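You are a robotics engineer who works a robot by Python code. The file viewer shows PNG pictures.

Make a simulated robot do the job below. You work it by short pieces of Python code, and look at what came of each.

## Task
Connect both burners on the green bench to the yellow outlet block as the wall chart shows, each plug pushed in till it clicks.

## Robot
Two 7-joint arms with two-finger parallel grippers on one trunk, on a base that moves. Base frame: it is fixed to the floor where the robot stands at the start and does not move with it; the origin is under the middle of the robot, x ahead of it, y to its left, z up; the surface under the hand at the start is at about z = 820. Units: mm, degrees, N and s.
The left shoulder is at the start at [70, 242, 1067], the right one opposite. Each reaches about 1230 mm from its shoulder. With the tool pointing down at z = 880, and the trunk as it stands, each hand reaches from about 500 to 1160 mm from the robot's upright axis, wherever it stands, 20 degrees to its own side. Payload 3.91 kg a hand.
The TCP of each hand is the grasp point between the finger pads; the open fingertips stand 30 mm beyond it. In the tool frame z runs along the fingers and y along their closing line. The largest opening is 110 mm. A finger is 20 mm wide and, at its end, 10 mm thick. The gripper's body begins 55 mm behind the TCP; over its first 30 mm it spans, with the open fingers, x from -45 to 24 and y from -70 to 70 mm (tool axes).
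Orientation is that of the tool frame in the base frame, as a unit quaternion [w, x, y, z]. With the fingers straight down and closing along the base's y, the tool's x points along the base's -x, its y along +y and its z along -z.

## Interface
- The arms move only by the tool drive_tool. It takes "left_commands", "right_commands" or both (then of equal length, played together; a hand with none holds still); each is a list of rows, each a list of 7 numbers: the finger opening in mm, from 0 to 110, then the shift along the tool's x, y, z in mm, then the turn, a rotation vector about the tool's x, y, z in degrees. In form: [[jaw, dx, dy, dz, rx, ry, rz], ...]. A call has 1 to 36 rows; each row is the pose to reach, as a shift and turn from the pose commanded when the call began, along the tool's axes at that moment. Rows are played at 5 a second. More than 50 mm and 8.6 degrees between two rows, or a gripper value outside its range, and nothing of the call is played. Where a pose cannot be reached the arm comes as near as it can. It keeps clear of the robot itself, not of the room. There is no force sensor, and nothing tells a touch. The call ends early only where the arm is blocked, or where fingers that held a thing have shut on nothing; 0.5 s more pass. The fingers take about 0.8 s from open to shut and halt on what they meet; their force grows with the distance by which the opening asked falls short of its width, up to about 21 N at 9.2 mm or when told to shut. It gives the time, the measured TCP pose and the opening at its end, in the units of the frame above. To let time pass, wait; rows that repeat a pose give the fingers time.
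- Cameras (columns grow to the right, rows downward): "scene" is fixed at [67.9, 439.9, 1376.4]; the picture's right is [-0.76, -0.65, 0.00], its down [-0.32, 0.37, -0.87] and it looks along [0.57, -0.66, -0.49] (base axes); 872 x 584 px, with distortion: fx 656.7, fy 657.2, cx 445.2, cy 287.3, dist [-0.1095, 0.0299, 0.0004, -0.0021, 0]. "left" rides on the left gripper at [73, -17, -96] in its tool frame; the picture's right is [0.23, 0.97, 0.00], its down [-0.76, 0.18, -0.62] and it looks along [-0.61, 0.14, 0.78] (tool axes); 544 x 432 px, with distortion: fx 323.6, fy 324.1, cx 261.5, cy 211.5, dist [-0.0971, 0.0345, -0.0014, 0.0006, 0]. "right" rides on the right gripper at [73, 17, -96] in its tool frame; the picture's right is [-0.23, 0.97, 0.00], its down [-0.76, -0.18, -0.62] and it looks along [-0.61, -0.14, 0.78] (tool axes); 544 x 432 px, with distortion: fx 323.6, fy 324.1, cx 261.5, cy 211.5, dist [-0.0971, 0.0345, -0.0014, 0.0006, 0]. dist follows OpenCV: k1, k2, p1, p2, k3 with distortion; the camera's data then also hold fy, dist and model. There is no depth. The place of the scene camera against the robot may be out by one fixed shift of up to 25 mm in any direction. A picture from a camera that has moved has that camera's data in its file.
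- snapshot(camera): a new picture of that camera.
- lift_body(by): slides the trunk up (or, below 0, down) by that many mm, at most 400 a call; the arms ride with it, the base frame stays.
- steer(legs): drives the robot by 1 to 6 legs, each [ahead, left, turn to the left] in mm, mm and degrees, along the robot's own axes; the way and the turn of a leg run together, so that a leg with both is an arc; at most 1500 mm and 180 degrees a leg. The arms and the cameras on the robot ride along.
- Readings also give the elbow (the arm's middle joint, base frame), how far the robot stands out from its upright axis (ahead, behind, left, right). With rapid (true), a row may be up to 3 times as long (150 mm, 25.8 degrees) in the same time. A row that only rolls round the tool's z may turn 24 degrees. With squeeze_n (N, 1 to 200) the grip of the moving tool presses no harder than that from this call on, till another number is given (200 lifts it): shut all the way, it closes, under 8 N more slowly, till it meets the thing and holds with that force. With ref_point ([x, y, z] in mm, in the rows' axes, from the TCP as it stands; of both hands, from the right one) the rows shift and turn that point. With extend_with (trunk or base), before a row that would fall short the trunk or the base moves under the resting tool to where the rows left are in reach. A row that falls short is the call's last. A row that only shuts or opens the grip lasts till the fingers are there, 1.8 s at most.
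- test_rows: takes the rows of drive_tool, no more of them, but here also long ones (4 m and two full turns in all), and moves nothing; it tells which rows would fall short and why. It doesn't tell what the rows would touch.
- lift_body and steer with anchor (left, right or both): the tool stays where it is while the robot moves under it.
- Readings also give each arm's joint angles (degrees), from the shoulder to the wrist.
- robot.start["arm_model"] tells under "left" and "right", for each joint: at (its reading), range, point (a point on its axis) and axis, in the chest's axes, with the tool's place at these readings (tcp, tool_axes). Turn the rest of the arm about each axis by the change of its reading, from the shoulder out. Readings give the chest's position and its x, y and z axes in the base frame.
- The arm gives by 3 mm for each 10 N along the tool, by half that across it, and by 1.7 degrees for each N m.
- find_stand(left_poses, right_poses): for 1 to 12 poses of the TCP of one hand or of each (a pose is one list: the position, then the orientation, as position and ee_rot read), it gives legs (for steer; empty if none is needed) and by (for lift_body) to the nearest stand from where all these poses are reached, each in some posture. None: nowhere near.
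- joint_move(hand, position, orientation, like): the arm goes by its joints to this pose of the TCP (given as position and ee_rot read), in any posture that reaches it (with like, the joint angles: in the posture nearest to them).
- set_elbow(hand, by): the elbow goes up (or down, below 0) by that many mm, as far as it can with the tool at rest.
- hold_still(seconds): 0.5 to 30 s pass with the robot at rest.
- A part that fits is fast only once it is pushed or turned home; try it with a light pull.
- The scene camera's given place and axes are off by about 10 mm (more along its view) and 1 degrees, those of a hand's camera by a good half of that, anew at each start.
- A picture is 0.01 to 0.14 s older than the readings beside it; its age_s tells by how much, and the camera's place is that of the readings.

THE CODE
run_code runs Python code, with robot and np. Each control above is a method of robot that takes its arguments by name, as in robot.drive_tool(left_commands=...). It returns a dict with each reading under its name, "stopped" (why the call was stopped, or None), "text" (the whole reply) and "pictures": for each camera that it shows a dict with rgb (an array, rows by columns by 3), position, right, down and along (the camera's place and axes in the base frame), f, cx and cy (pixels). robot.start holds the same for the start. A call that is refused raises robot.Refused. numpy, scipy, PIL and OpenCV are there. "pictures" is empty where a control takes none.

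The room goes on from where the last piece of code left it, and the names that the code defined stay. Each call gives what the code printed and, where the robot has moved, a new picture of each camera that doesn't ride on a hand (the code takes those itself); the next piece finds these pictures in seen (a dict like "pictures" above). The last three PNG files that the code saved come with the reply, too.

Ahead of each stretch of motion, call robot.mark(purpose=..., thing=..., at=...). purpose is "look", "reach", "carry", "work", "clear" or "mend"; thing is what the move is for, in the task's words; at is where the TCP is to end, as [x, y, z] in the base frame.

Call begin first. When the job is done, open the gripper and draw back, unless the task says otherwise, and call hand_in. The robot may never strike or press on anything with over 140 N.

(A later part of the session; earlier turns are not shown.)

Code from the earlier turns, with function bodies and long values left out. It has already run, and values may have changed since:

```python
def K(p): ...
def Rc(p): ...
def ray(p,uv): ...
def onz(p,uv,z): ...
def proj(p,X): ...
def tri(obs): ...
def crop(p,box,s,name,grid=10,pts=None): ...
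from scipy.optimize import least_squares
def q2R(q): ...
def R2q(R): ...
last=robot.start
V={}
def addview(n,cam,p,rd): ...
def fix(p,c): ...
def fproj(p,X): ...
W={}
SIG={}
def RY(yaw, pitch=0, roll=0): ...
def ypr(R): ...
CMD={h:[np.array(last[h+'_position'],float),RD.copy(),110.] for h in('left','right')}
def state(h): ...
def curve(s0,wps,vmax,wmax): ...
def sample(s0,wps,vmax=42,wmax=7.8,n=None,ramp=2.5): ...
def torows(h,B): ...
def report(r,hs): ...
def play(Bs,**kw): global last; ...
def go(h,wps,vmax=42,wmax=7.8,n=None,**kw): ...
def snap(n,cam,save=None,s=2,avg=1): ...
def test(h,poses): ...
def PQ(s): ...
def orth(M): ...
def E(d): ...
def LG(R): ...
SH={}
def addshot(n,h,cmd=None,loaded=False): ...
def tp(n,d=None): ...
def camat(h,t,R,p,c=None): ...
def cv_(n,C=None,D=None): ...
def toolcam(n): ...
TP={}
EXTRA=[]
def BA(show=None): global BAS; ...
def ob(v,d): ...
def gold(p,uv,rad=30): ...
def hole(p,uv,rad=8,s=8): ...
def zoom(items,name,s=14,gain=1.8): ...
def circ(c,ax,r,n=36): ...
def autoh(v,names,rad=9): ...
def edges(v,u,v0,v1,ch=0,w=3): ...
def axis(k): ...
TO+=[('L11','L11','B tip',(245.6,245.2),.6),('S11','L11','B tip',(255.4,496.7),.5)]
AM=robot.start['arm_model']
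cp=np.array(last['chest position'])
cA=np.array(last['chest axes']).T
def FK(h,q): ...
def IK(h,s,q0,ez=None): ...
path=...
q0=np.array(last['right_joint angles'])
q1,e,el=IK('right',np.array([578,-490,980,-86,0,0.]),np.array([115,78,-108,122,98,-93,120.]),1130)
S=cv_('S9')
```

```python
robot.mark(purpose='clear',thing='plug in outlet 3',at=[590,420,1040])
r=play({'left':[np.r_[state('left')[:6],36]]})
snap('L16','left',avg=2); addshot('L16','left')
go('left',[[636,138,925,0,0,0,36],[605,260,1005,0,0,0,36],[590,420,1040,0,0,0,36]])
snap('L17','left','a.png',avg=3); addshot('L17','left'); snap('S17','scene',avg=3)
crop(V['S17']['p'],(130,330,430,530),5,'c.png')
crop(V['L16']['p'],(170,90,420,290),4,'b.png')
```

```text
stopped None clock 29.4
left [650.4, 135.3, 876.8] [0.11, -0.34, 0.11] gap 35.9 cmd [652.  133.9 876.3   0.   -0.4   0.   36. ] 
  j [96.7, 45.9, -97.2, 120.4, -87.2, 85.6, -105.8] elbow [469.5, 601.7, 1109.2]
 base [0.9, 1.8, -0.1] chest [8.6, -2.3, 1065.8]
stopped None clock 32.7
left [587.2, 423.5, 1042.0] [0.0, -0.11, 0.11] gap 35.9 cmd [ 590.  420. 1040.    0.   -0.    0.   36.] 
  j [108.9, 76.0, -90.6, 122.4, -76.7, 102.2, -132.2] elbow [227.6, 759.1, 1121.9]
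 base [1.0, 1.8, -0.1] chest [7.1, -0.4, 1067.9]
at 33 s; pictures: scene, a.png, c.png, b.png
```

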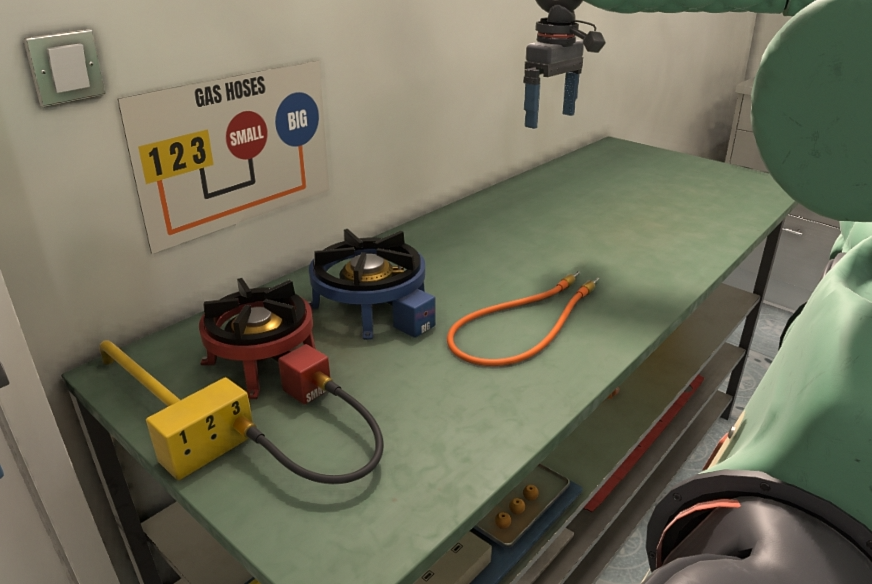

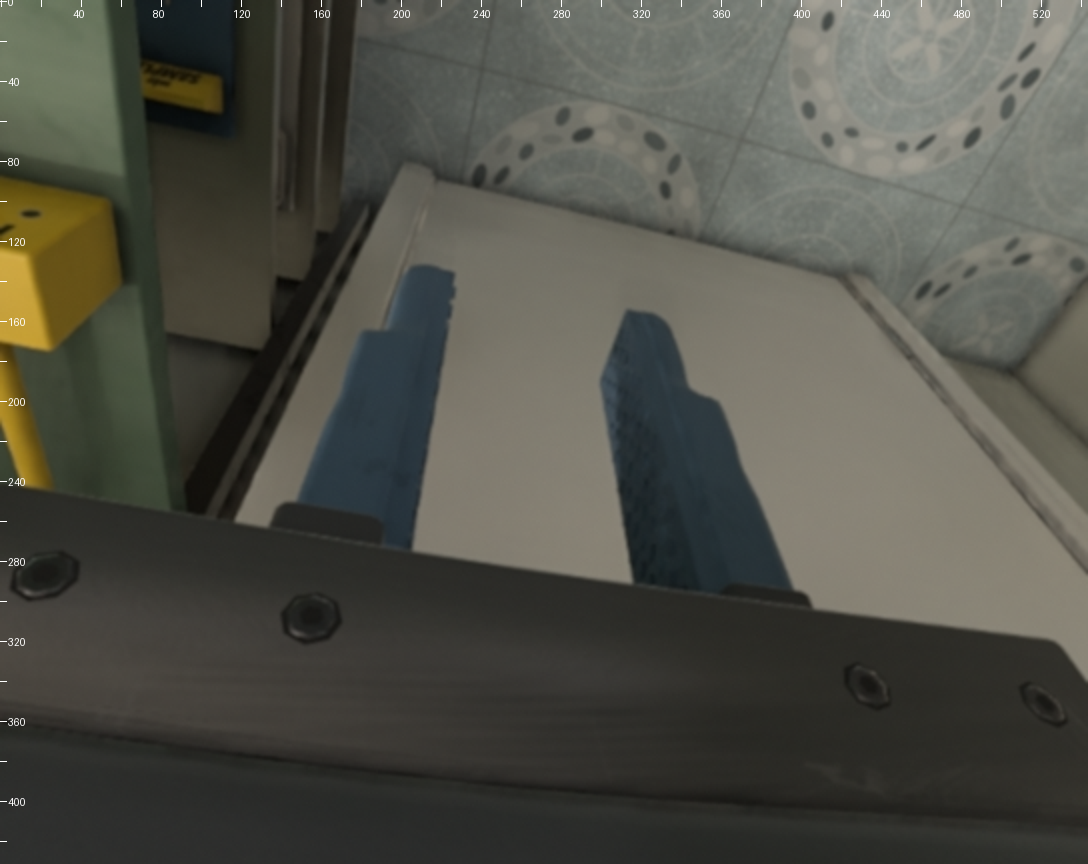

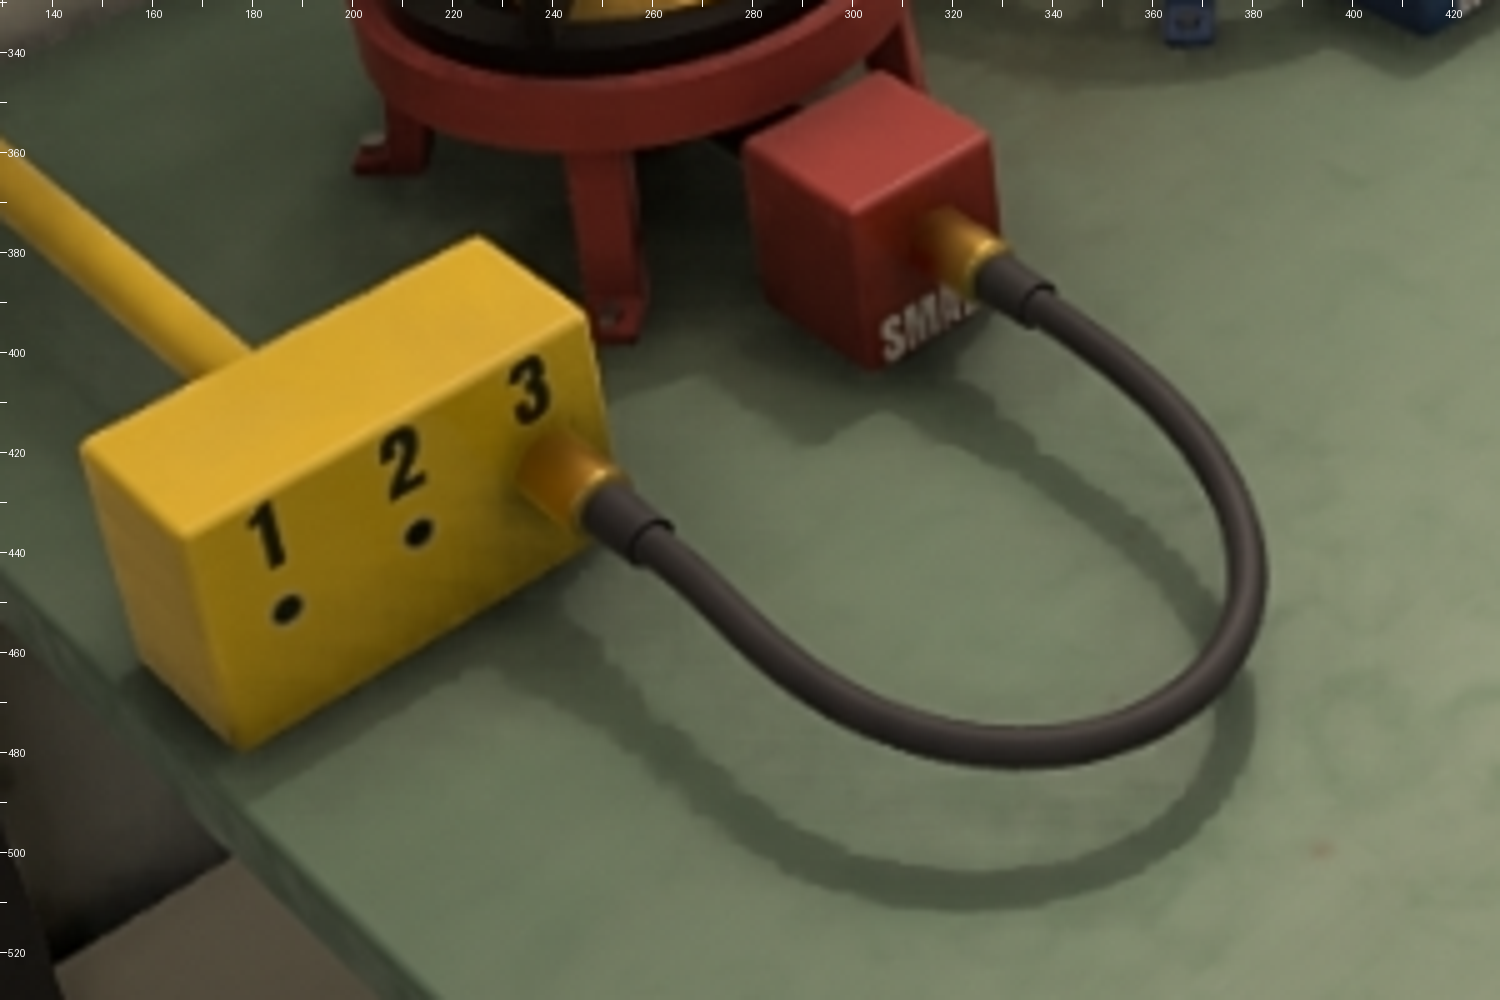

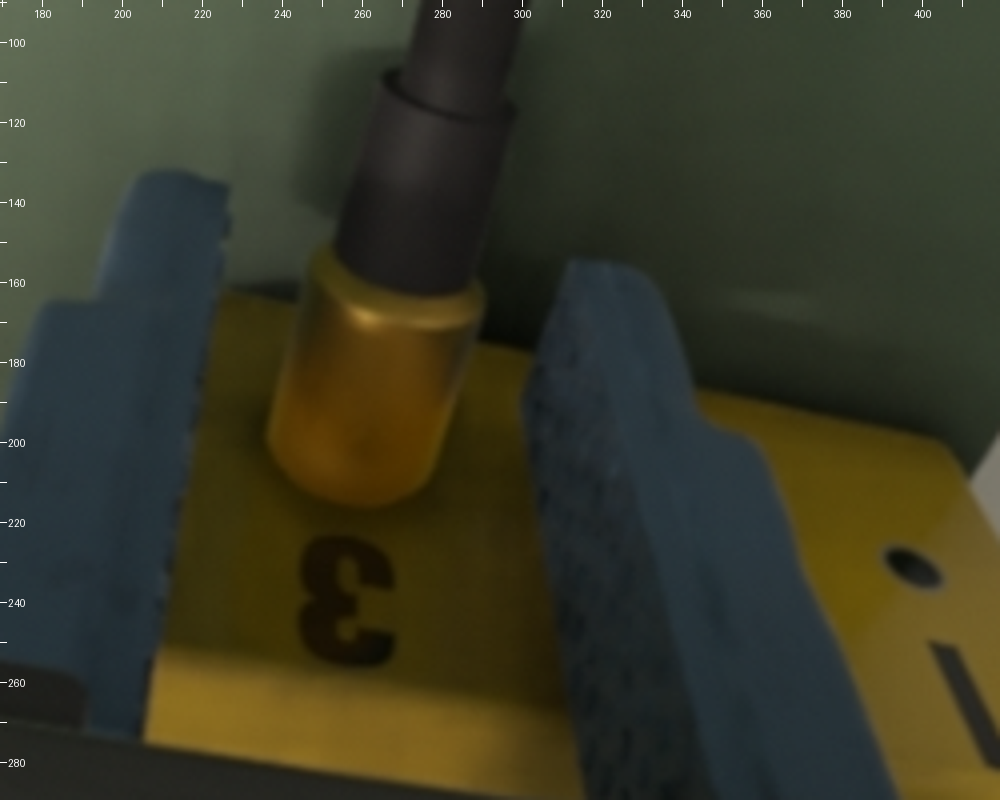

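```python
s=np.array([620,-518,985,-80,0,0.])
q1,e,el=IK('right',s,np.array([115,78,-108,122,98,-93,120.]),1120);print(q1,el)
robot.mark(purpose='reach',thing='plug of the orange hose',at=[578,-498,852])
pq=PQ(s)
r=robot.joint_move(hand='right',position=pq[:3],orientation=pq[3:],like=[float(x) for x in q1])
last=r; CMD['right']=[s[:3].copy(),RY(*s[3:]),110.]; report(r,['right','left'])
snap('R1','right','a.png',avg=3); addshot('R1','right'); snap('S18','scene',avg=3)
```

```text
[ 119.1   79.9 -110.   114.8   98.1  -95.7  114.5] [ 190.1 -768.5 1120. ]
stopped None clock 42.4
right [620.7, -518.7, 985.1] [-79.7, -0.16, 0.01] gap 110.1 cmd [ 620. -518.  985.  -80.   -0.    0.  110.] 
  j [112.6, 80.8, -102.0, 115.4, 97.7, -97.4, 114.6] elbow [185.9, -770.1, 1105.8]
left [587.9, 422.4, 1040.8] [0.0, -0.11, 0.11] gap 35.9 cmd [ 590.  420. 1040.    0.   -0.    0.   36.] 
  j [109.8, 76.0, -91.7, 122.4, -76.6, 101.9, -132.3] elbow [225.7, 759.3, 1124.8]
 base [1.0, 1.8, -0.1] chest [8.0, 0.3, 1067.0]
at 42 s; pictures: scene, a.png
```

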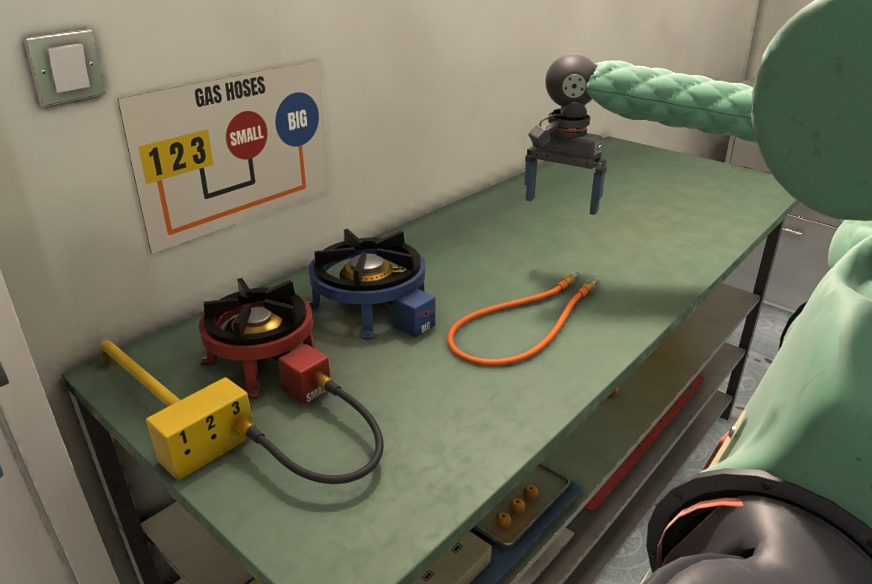

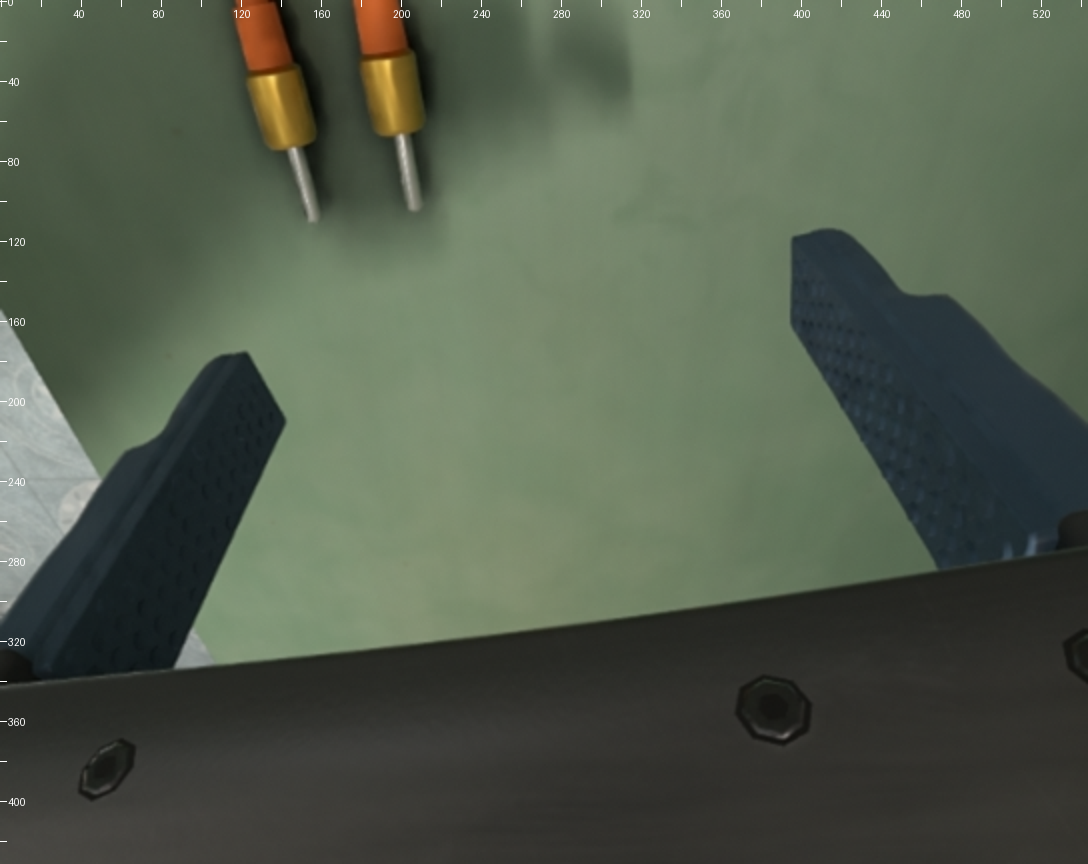

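```python
zoom([(V['R1']['p'],(110,10,230,120),[])],'a.png',s=10,gain=1.3)
t,R=tp('R1');pts=np.array([t+R@np.array([x,y,30]) for x in(10,-10) for y in(55,-55,65,-65)])
zoom([(V['S18']['p'],(515,170,615,305),[fproj(cv_('S18'),pts)])],'b.png',s=9,gain=1.3)
print(fproj(cv_('S18'),pts))
test('right',[[578,-497,897,-88,0,0,32],[578,-497,852,-88,0,0,32],[580,-300,960,-30,0,0,0],[580,0,960,0,0,0,0],[570,200,940,0,0,0,0],[612,207,876,0,0,0,0],[662,207,876,0,0,0,0],[640,205,960,0,0,0,30],[500,-400,852,-86,0,0,30],[620,-210,876,0,0,0,0],[662,-210,876,0,0,0,0]])
```

```text
[[530.5 200.2]
 [588.4 212.6]
 [525.4 199.1]
 [593.9 213.8]
 [534.9 196.8]
 [592.2 208.9]
 [529.9 195.7]
 [597.6 210.1]]
every row is in reach
at 42 s; pictures: scene, a.png, b.png
```

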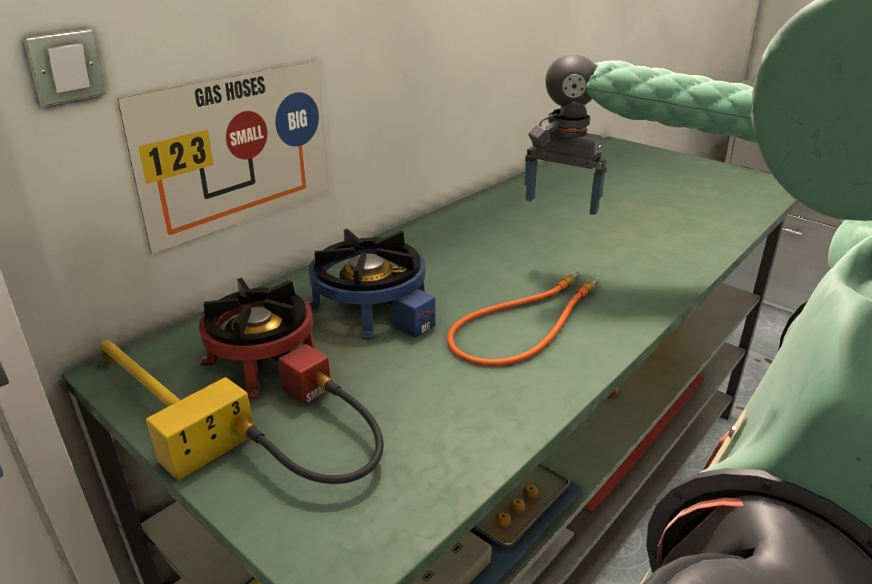

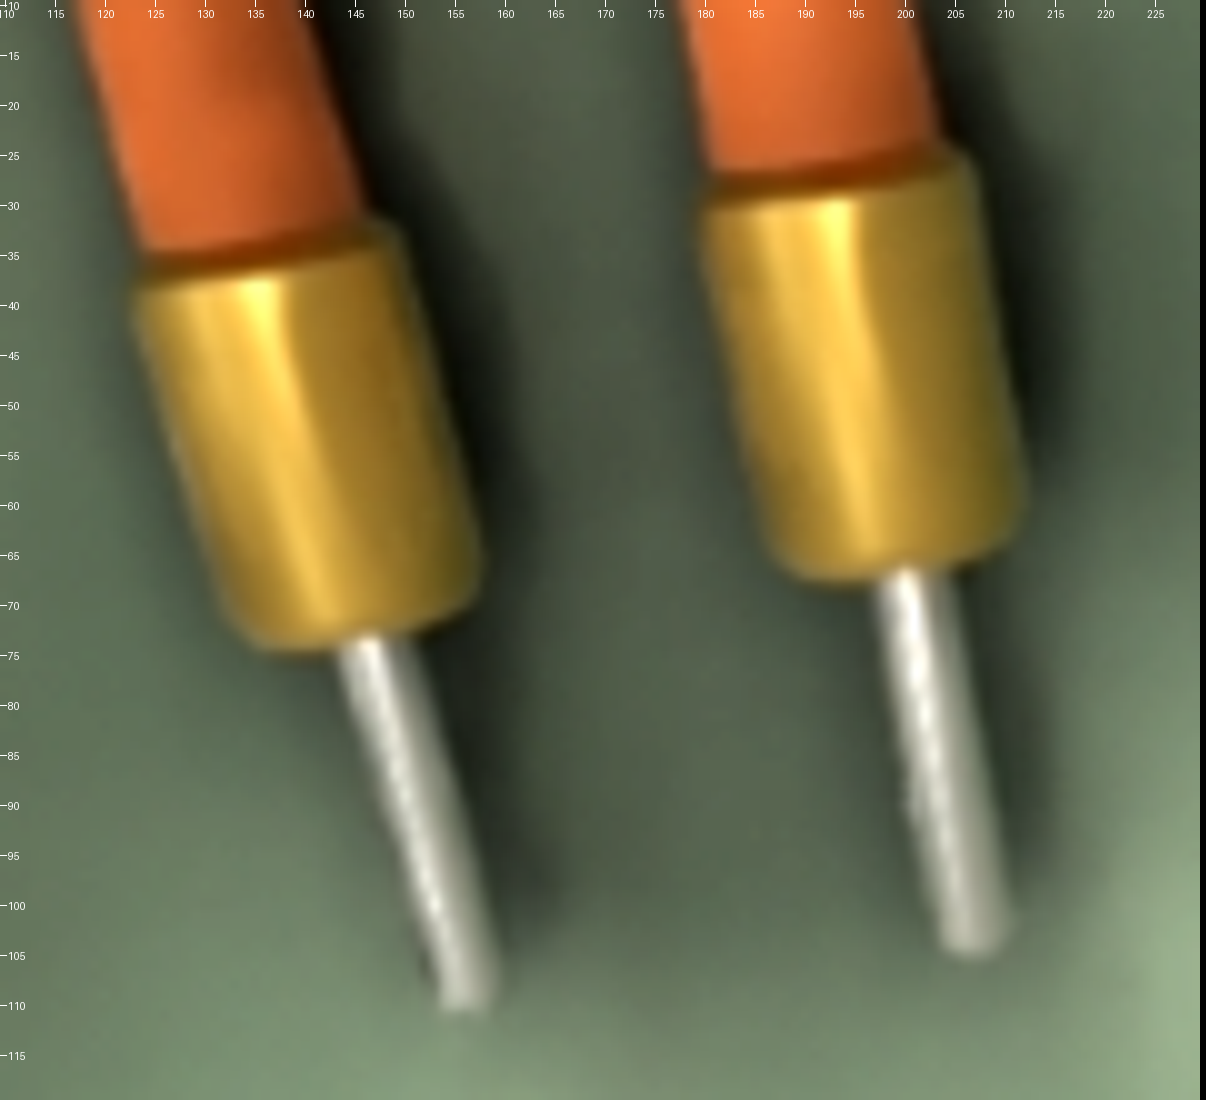

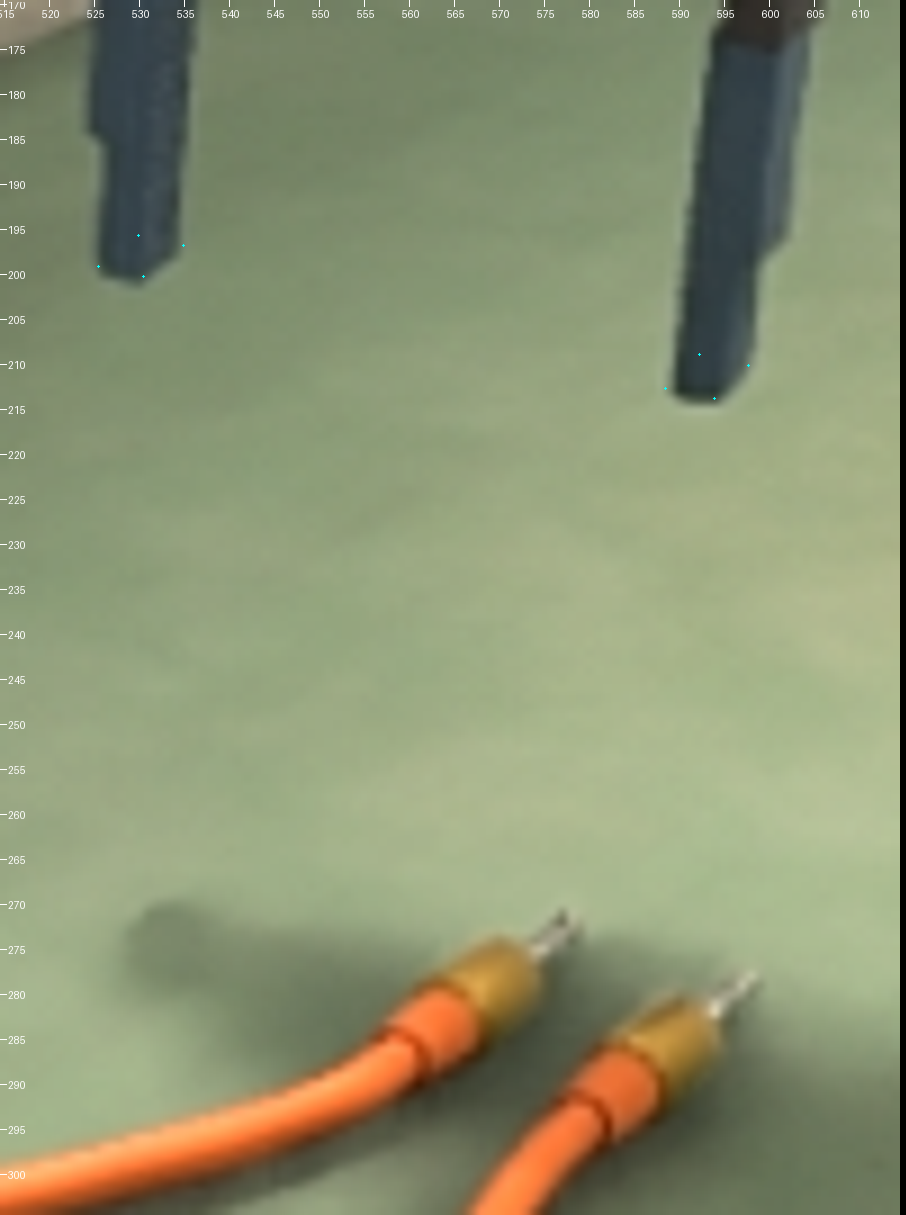

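```python
for n in('L7','L8','L13','L14','L15'): SH.pop(n,None)
autoh('L16',['s1'],11); autoh('L17',['s1'],7)
ob('R1',{'oA tip':(206.7,104.2),'oB tip':(156.2,109.7),'oA c':(195.9,46.0),'oB c':(140.5,53.0)})
ob('S18',{'oA tip':(578,271.9),'oB tip':(597.7,278.1),'oA c':(567.9,280.1),'oB c':(587.9,286.6)})
for n in('oA tip','oB tip','oA c','oB c'): SIG[n]=.5
TO+=[('S18','R1',(10,55,30),(530.3,201),1.0),('S18','R1',(10,-55,30),(589,213.3),1.0)]
EXTRA.append(lambda X:[(X['oA c'][2]-X['kA c'][2]-.3)/.7,(X['oB c'][2]-X['kA c'][2]-.3)/.7])
import time;t0=time.time()
BA(['oA','oB','s1']);axis('oA');axis('oB');print(time.time()-t0)
```

```text
s1 [397.7 231.5]
hole [397.53, 231.37] [ 7.1 15.1]
s1 [ 14.9 106.6]
hole [14.99, 106.45] [3.4 9. ]
scene [-2.66, -12.88, -7.5, 0.08, 0.03, -0.32] +- [2.4 3.1 1.6 0.2 0.1 0.1]
left [-2.64, 0.79, 3.94, 0.08, 0.41, -0.12] +- [0.4 0.4 0.4 0.1 0.1 0.1]
right [1.31, -2.05, 14.71, 0.07, 0.23, -0.03] +- [1.4 1.2 0.6 0.5 0.5 0.3]
off {'left': array([-2.1,  1.1,  0.9]), 'right': array([ 0.2, -1.2,  0.1])}
s1 [667.6 207.4 853.2] +- [0.5 0.5 0.6] {'L0': 0.2, 'L1': 0.2, 'L12': 0.2, 'L16': 0.0, 'L17': 0.0, 'L2': 0.1, 'L4': 0.1, 'S0': 0.3}
oA tip [ 580.  -536.4  827.8] +- [1.1 1.5 1.5] {'R1': 0.2, 'S18': 0.5}
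oB tip [ 540.3 -538.3  827.9] +- [1.1 1.5 1.4] {'R1': 0.1, 'S18': 0.1}
oA c [ 578.2 -495.2  827.7] +- [1.  1.3 1. ] {'R1': 0.1, 'S18': 0.1}
oB c [ 538.4 -497.1  827.7] +- [1.1 1.3 0.9] {'R1': 0.2, 'S18': 0.5}
oA len 41.28895305691463 yaw -87.4918902788601 pitch 0.08035870997775463
oB len 41.270342772581515 yaw -87.43067473583247 pitch 0.23753805200599307
2.2920243740081787
at 42 s; pictures: none, as the robot has not moved
```

```python
go('right',[[578,-492.5,897,-87.5,0,0,33]],vmax=30)
snap('R2','right','a.png',avg=3); addshot('R2','right'); snap('S19','scene',avg=3)
zoom([(V['R2']['p'],(150,70,330,215),[])],'b.png',s=8,gain=1.3)
```

```text
stopped None clock 44.0
right [577.7, -493.5, 897.3] [-87.25, 0.24, 0.08] gap 32.8 cmd [ 578.  -492.5  897.   -87.5   -0.     0.    33. ] 
  j [110.1, 84.0, -108.3, 123.4, 92.2, -90.1, 126.3] elbow [160.2, -777.1, 1088.2]
 base [1.0, 1.8, -0.1] chest [5.6, 0.8, 1067.1]
at 44 s; pictures: scene, a.png, b.png
```

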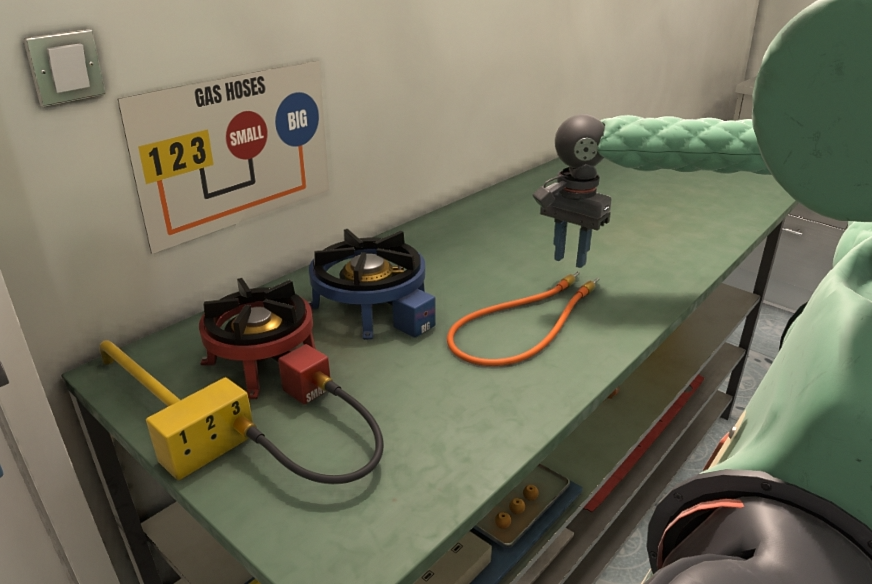

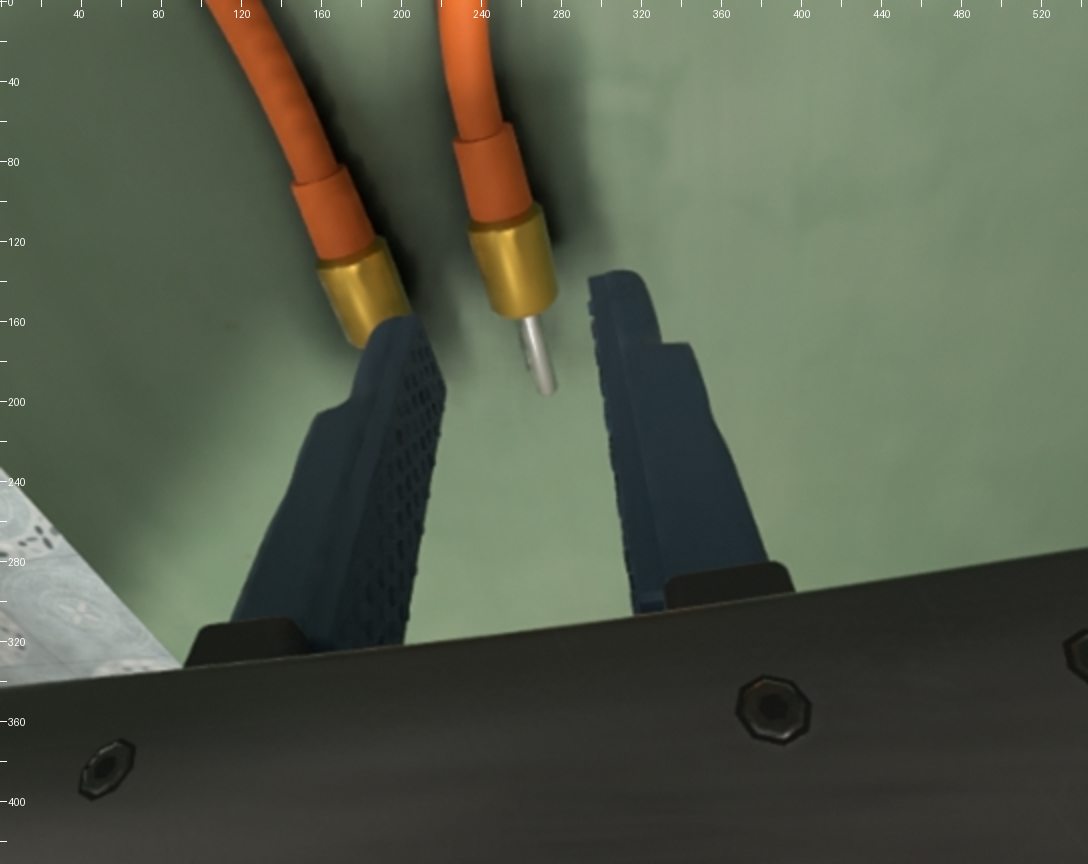

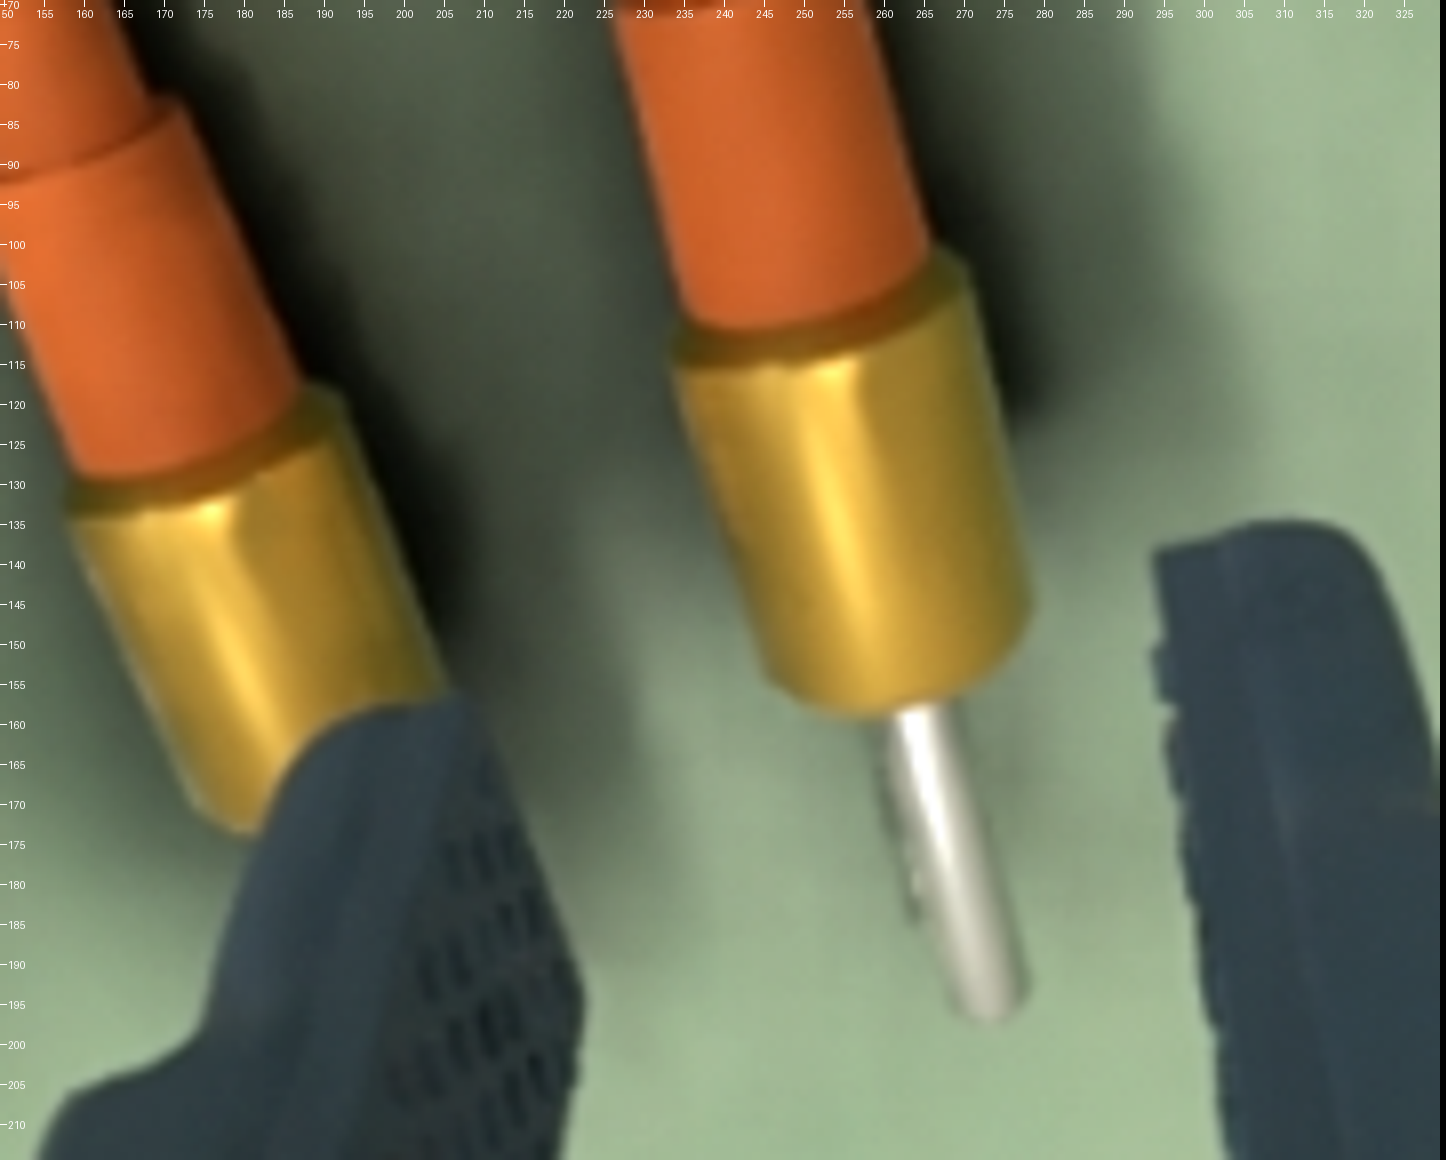

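```python
ob('R2',{'oA tip':(273.2,195.2),'oA c':(256.3,128.8),'oB c':(182.4,144.5)})
TO+=[('R2','R2',(10,16.4,30),(293,138),1.2),('R2','R2',(10,-16.4,30),(208.3,155.7),1.2),('R2','R2',(-10,-16.4,30),(223,194),1.2)]
BA(['oA','oB']);axis('oA');axis('oB')
t,R=tp('R2');print(t,ypr(R),R.T@(W['oA c']-t),R.T@(W['oA tip']-t),R.T@(W['oB c']-t))
```

```text
scene [-3.14, -12.99, -7.67, 0.07, 0.06, -0.32] +- [2.3 3.  1.6 0.2 0.1 0.1]
left [-2.62, 0.79, 3.94, 0.08, 0.41, -0.12] +- [0.4 0.4 0.4 0.1 0.1 0.1]
right [2.59, -1.98, 15.05, 0.16, -0.17, -0.2] +- [1.  0.9 0.6 0.4 0.4 0.3]
off {'left': array([-2.1,  1.1,  0.9]), 'right': array([ 0.1, -1.5,  0. ])}
oA tip [ 579.4 -536.   828.8] +- [0.7 1.2 1.3] {'R1': 0.1, 'R2': 0.3, 'S18': 0.7}
oB tip [ 539.6 -537.9  828.3] +- [0.9 1.1 1.3] {'R1': 0.1, 'S18': 0.2}
oA c [ 577.5 -495.   827.8] +- [0.7 0.9 0.9] {'R1': 0.2, 'R2': 0.1, 'S18': 0.1}
oB c [ 537.8 -496.6  827.7] +- [0.8 0.9 0.9] {'R1': 0.2, 'R2': 0.3, 'S18': 0.6}
oA len 41.108869984207026 yaw -87.34030499181485 pitch 1.3134518756077536
oB len 41.326145086765194 yaw -87.52080346058348 pitch 0.8151228351633261
[ 578.  -494.4  897. ] [-87.3   0.3   0. ] [-0.3 -0.7 69.1] [-41.4  -0.7  68.4] [ -0.1 -40.3  69.2]
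at 44 s; pictures: none, as the robot has not moved
```

```python
R=RY(-87.4,1.0); t=W['oA c']-R@np.array([-1.5,0,24.8])-np.array([0,-1.7,0.5]); print(t)
go('right',[[*t,-87.4,1,0,33]],vmax=20)
r=play({'right':[np.r_[state('right')[:6],0]]})
snap('R3','right','a.png',avg=3); addshot('R3','right'); snap('S20','scene',avg=3)
zoom([(V['R3']['p'],(120,90,310,270),[])],'b.png',s=7,gain=1.3)
zoom([(V['S20']['p'],(545,250,610,305),[])],'c.png',s=14,gain=1.4)
```

```text
[ 577.4 -491.3  852.1]
stopped None clock 45.3
right [576.6, -491.6, 852.3] [-87.16, 1.21, -0.11] gap 32.8 cmd [ 577.4 -491.3  852.1  -87.4    1.     0.    33. ] 
  j [106.2, 83.8, -109.6, 123.7, 88.4, -86.6, 126.9] elbow [162.9, -775.4, 1080.4]
 base [1.0, 1.8, -0.1] chest [5.8, 0.9, 1067.1]
stopped None clock 46.1
right [576.3, -491.2, 852.3] [-87.16, 1.13, -0.19] gap 17.5 cmd [ 577.4 -491.3  852.1  -87.4    1.     0.     0. ] 
  j [106.1, 83.7, -109.6, 123.7, 88.4, -86.7, 126.9] elbow [162.9, -775.4, 1080.4]
 base [1.0, 1.8, -0.1] chest [5.7, 0.8, 1067.1]
at 46 s; pictures: scene, a.png, b.png, c.png
```

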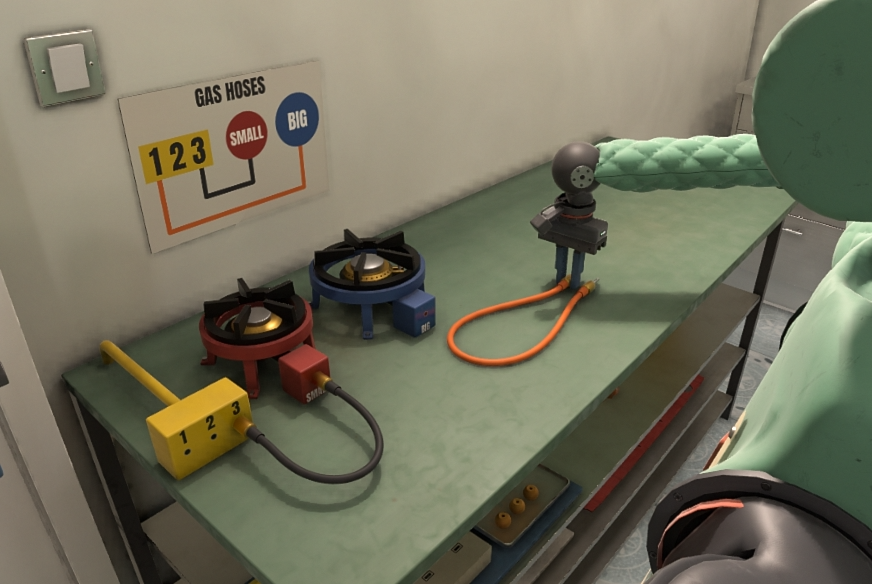

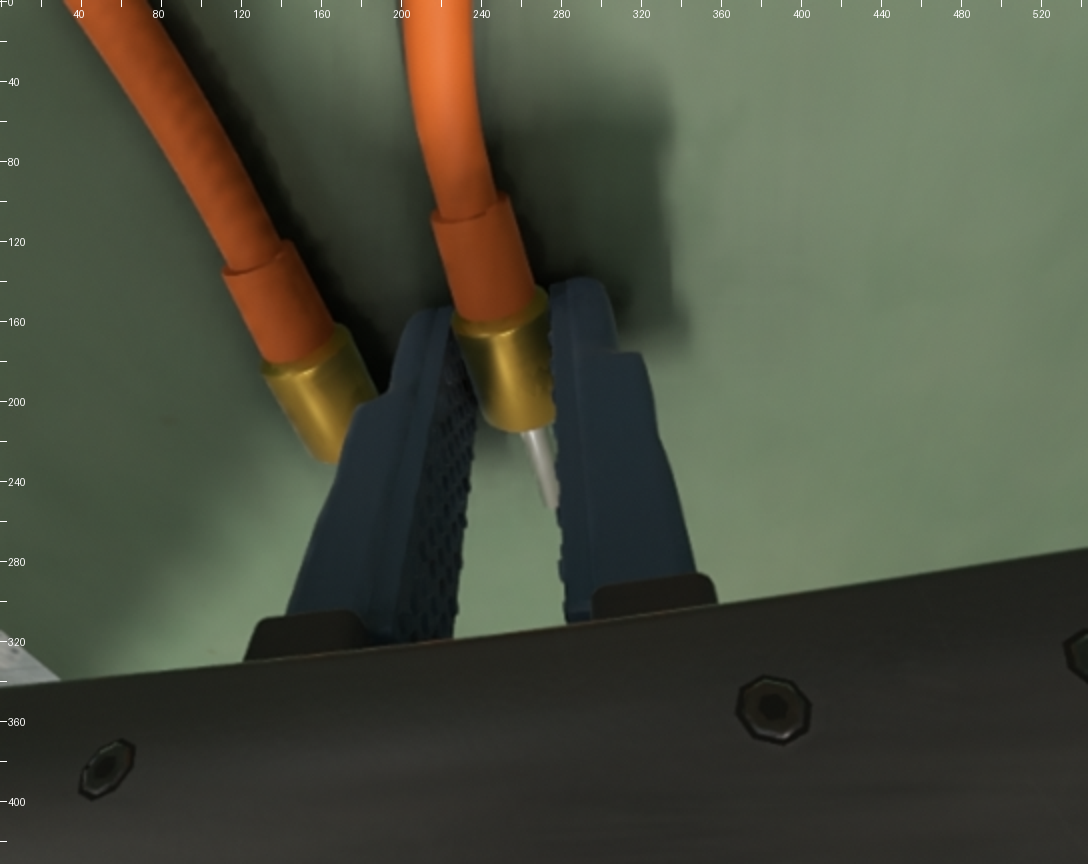

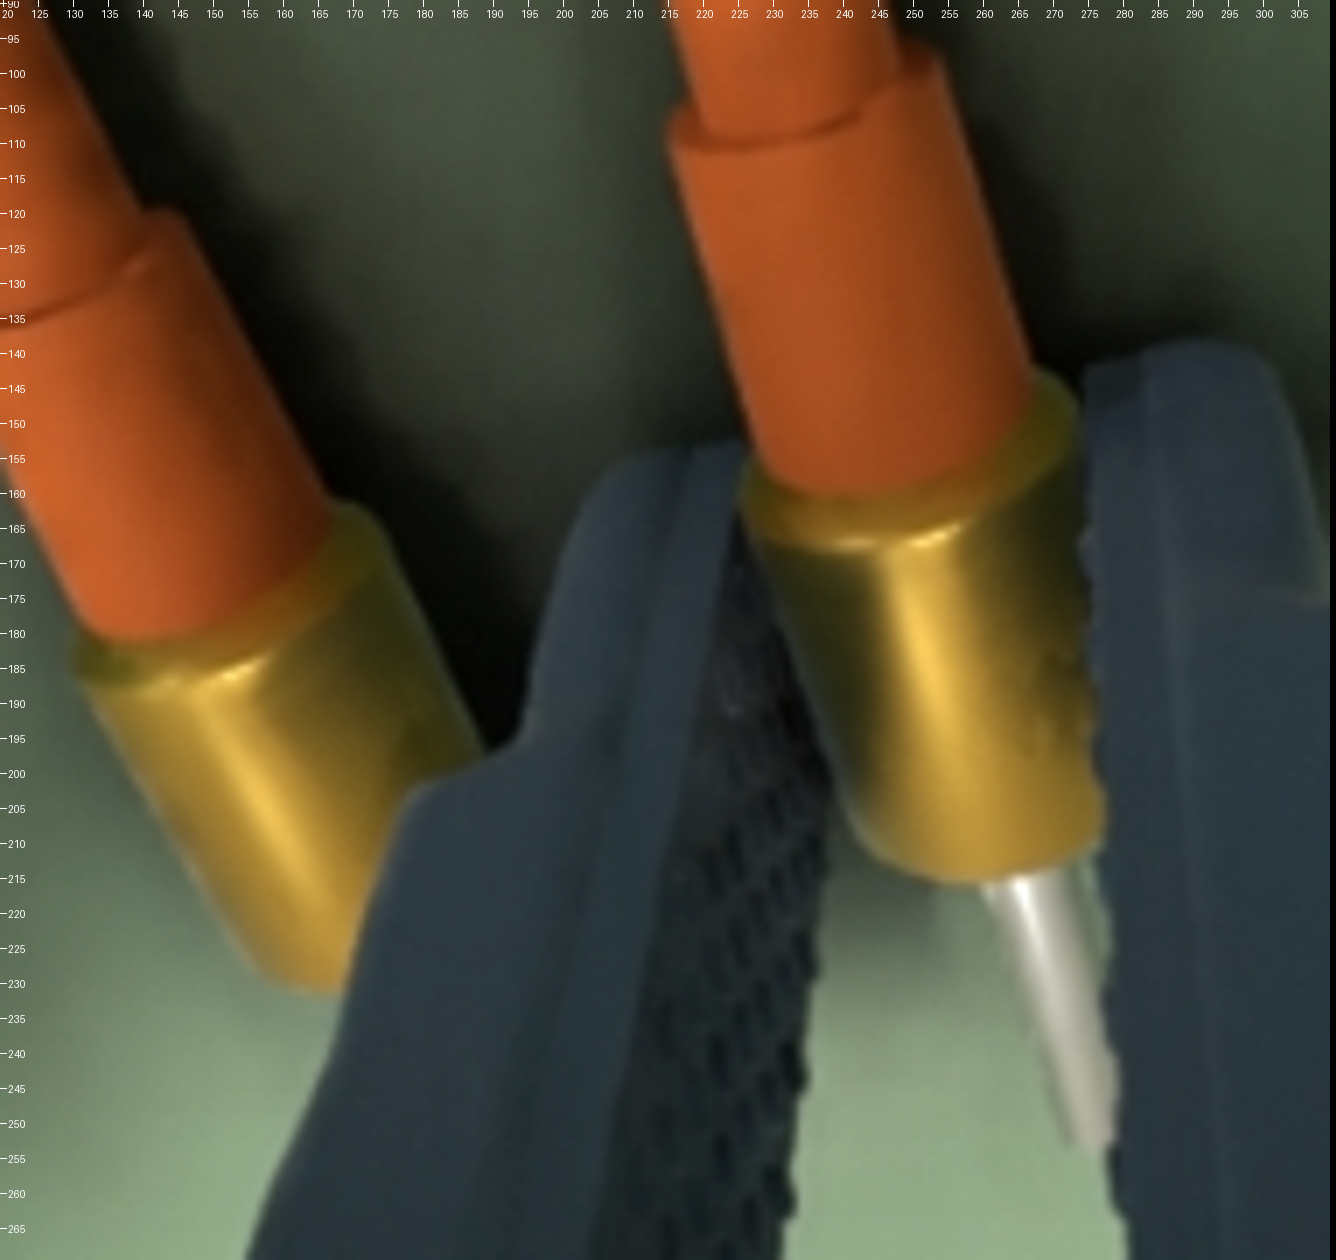

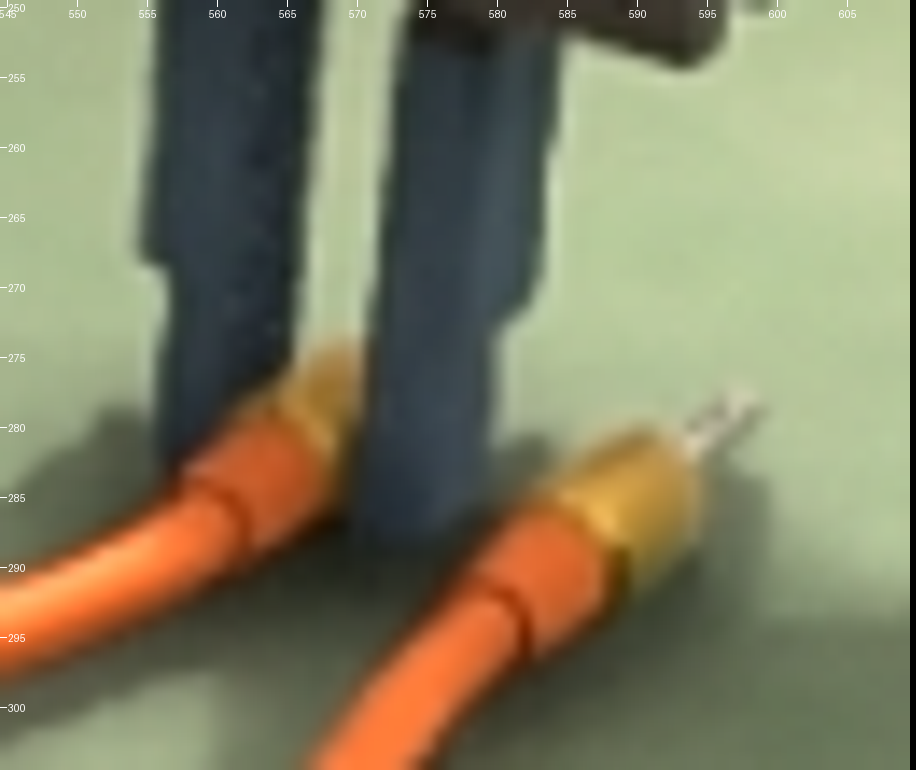

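```python
TP['C tip']=np.array([-43,0,24.])
TO+=[('R3','R3','C tip',(276.2,251.7),.6),('R3','R3',(10,8.8,30),(274.3,142),1.2),('R3','R3',(10,-8.8,30),(227,152),1.2)]
ob('R3',{'oB c':(162.8,194.5)})
robot.mark(purpose='carry',thing='plug of the orange hose to outlet 1',at=[612,207,877])
go('right',[[588,-478,888,-77,0,0,0],[612,-390,925,-38,0,0,0],[620,-265,935,-2,0,0,0]],vmax=36,wmax=7)
snap('R4','right','a.png',avg=3); addshot('R4','right'); snap('S21','scene',avg=3)
```

```text
stopped None clock 50.2
right [621.3, -265.3, 934.5] [-2.06, -0.12, 0.23] gap 17.5 cmd [ 620. -265.  935.   -2.   -0.    0.    0.] 
  j [108.6, 60.5, -104.0, 125.1, 98.5, -86.4, 65.2] elbow [356.5, -696.7, 1152.5]
 base [1.0, 1.8, -0.1] chest [8.2, 1.4, 1066.0]
at 50 s; pictures: scene, a.png
```

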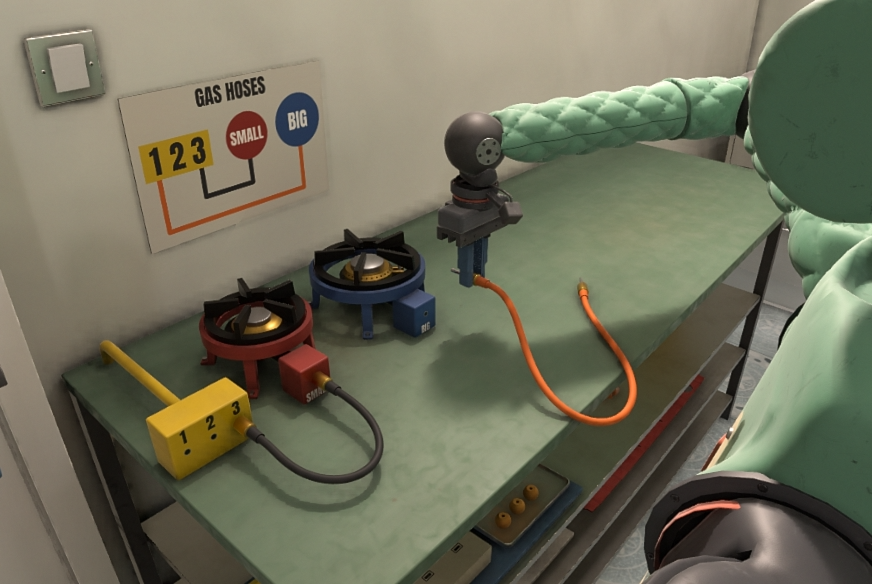

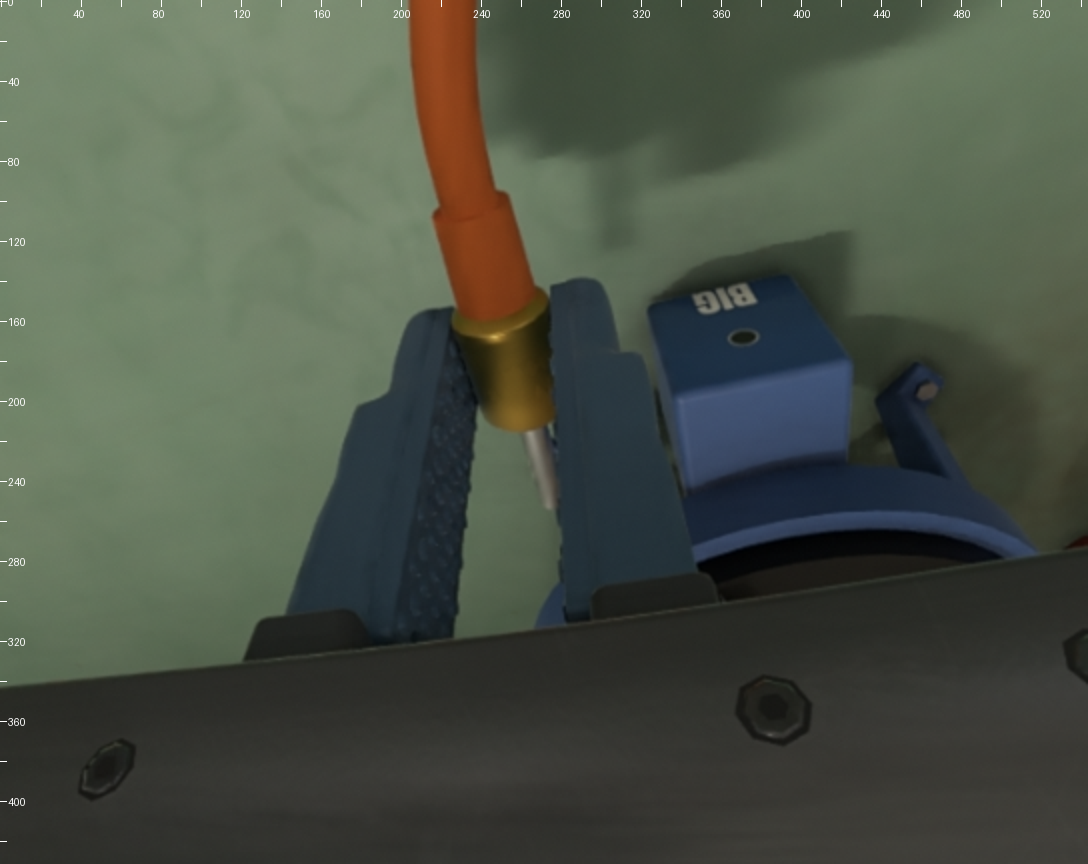

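```python
go('right',[[630,-80,935,14,0,0,0],[618,125,925,18,0,0,0]],vmax=36,wmax=7)
snap('R5','right','a.png',avg=3); addshot('R5','right'); snap('S22','scene',avg=3)
u=fproj(cv_('S22'),tp('R5')[0]+tp('R5')[1]@TP['C tip'])[0].astype(int)
zoom([(V['S21']['p'],(440,245,500,300),[]),(V['S22']['p'],(u[0]-12,u[1]-25,u[0]+58,u[1]+30),[])],'c.png',s=12,gain=1.4)
zoom([(V['R4']['p'],(315,125,485,250),[])],'b.png',s=7,gain=1.6)
```

```text
stopped None clock 53.5
right [617.5, 124.9, 924.1] [17.95, -0.1, 0.13] gap 17.6 cmd [618. 125. 925.  18.  -0.   0.   0.] 
  j [104.6, 17.9, -99.4, 110.9, 101.0, -80.4, 73.2] elbow [582.7, -375.9, 1195.7]
 base [1.0, 1.8, -0.1] chest [10.2, 4.1, 1066.8]
at 54 s; pictures: scene, a.png, c.png, b.png
```

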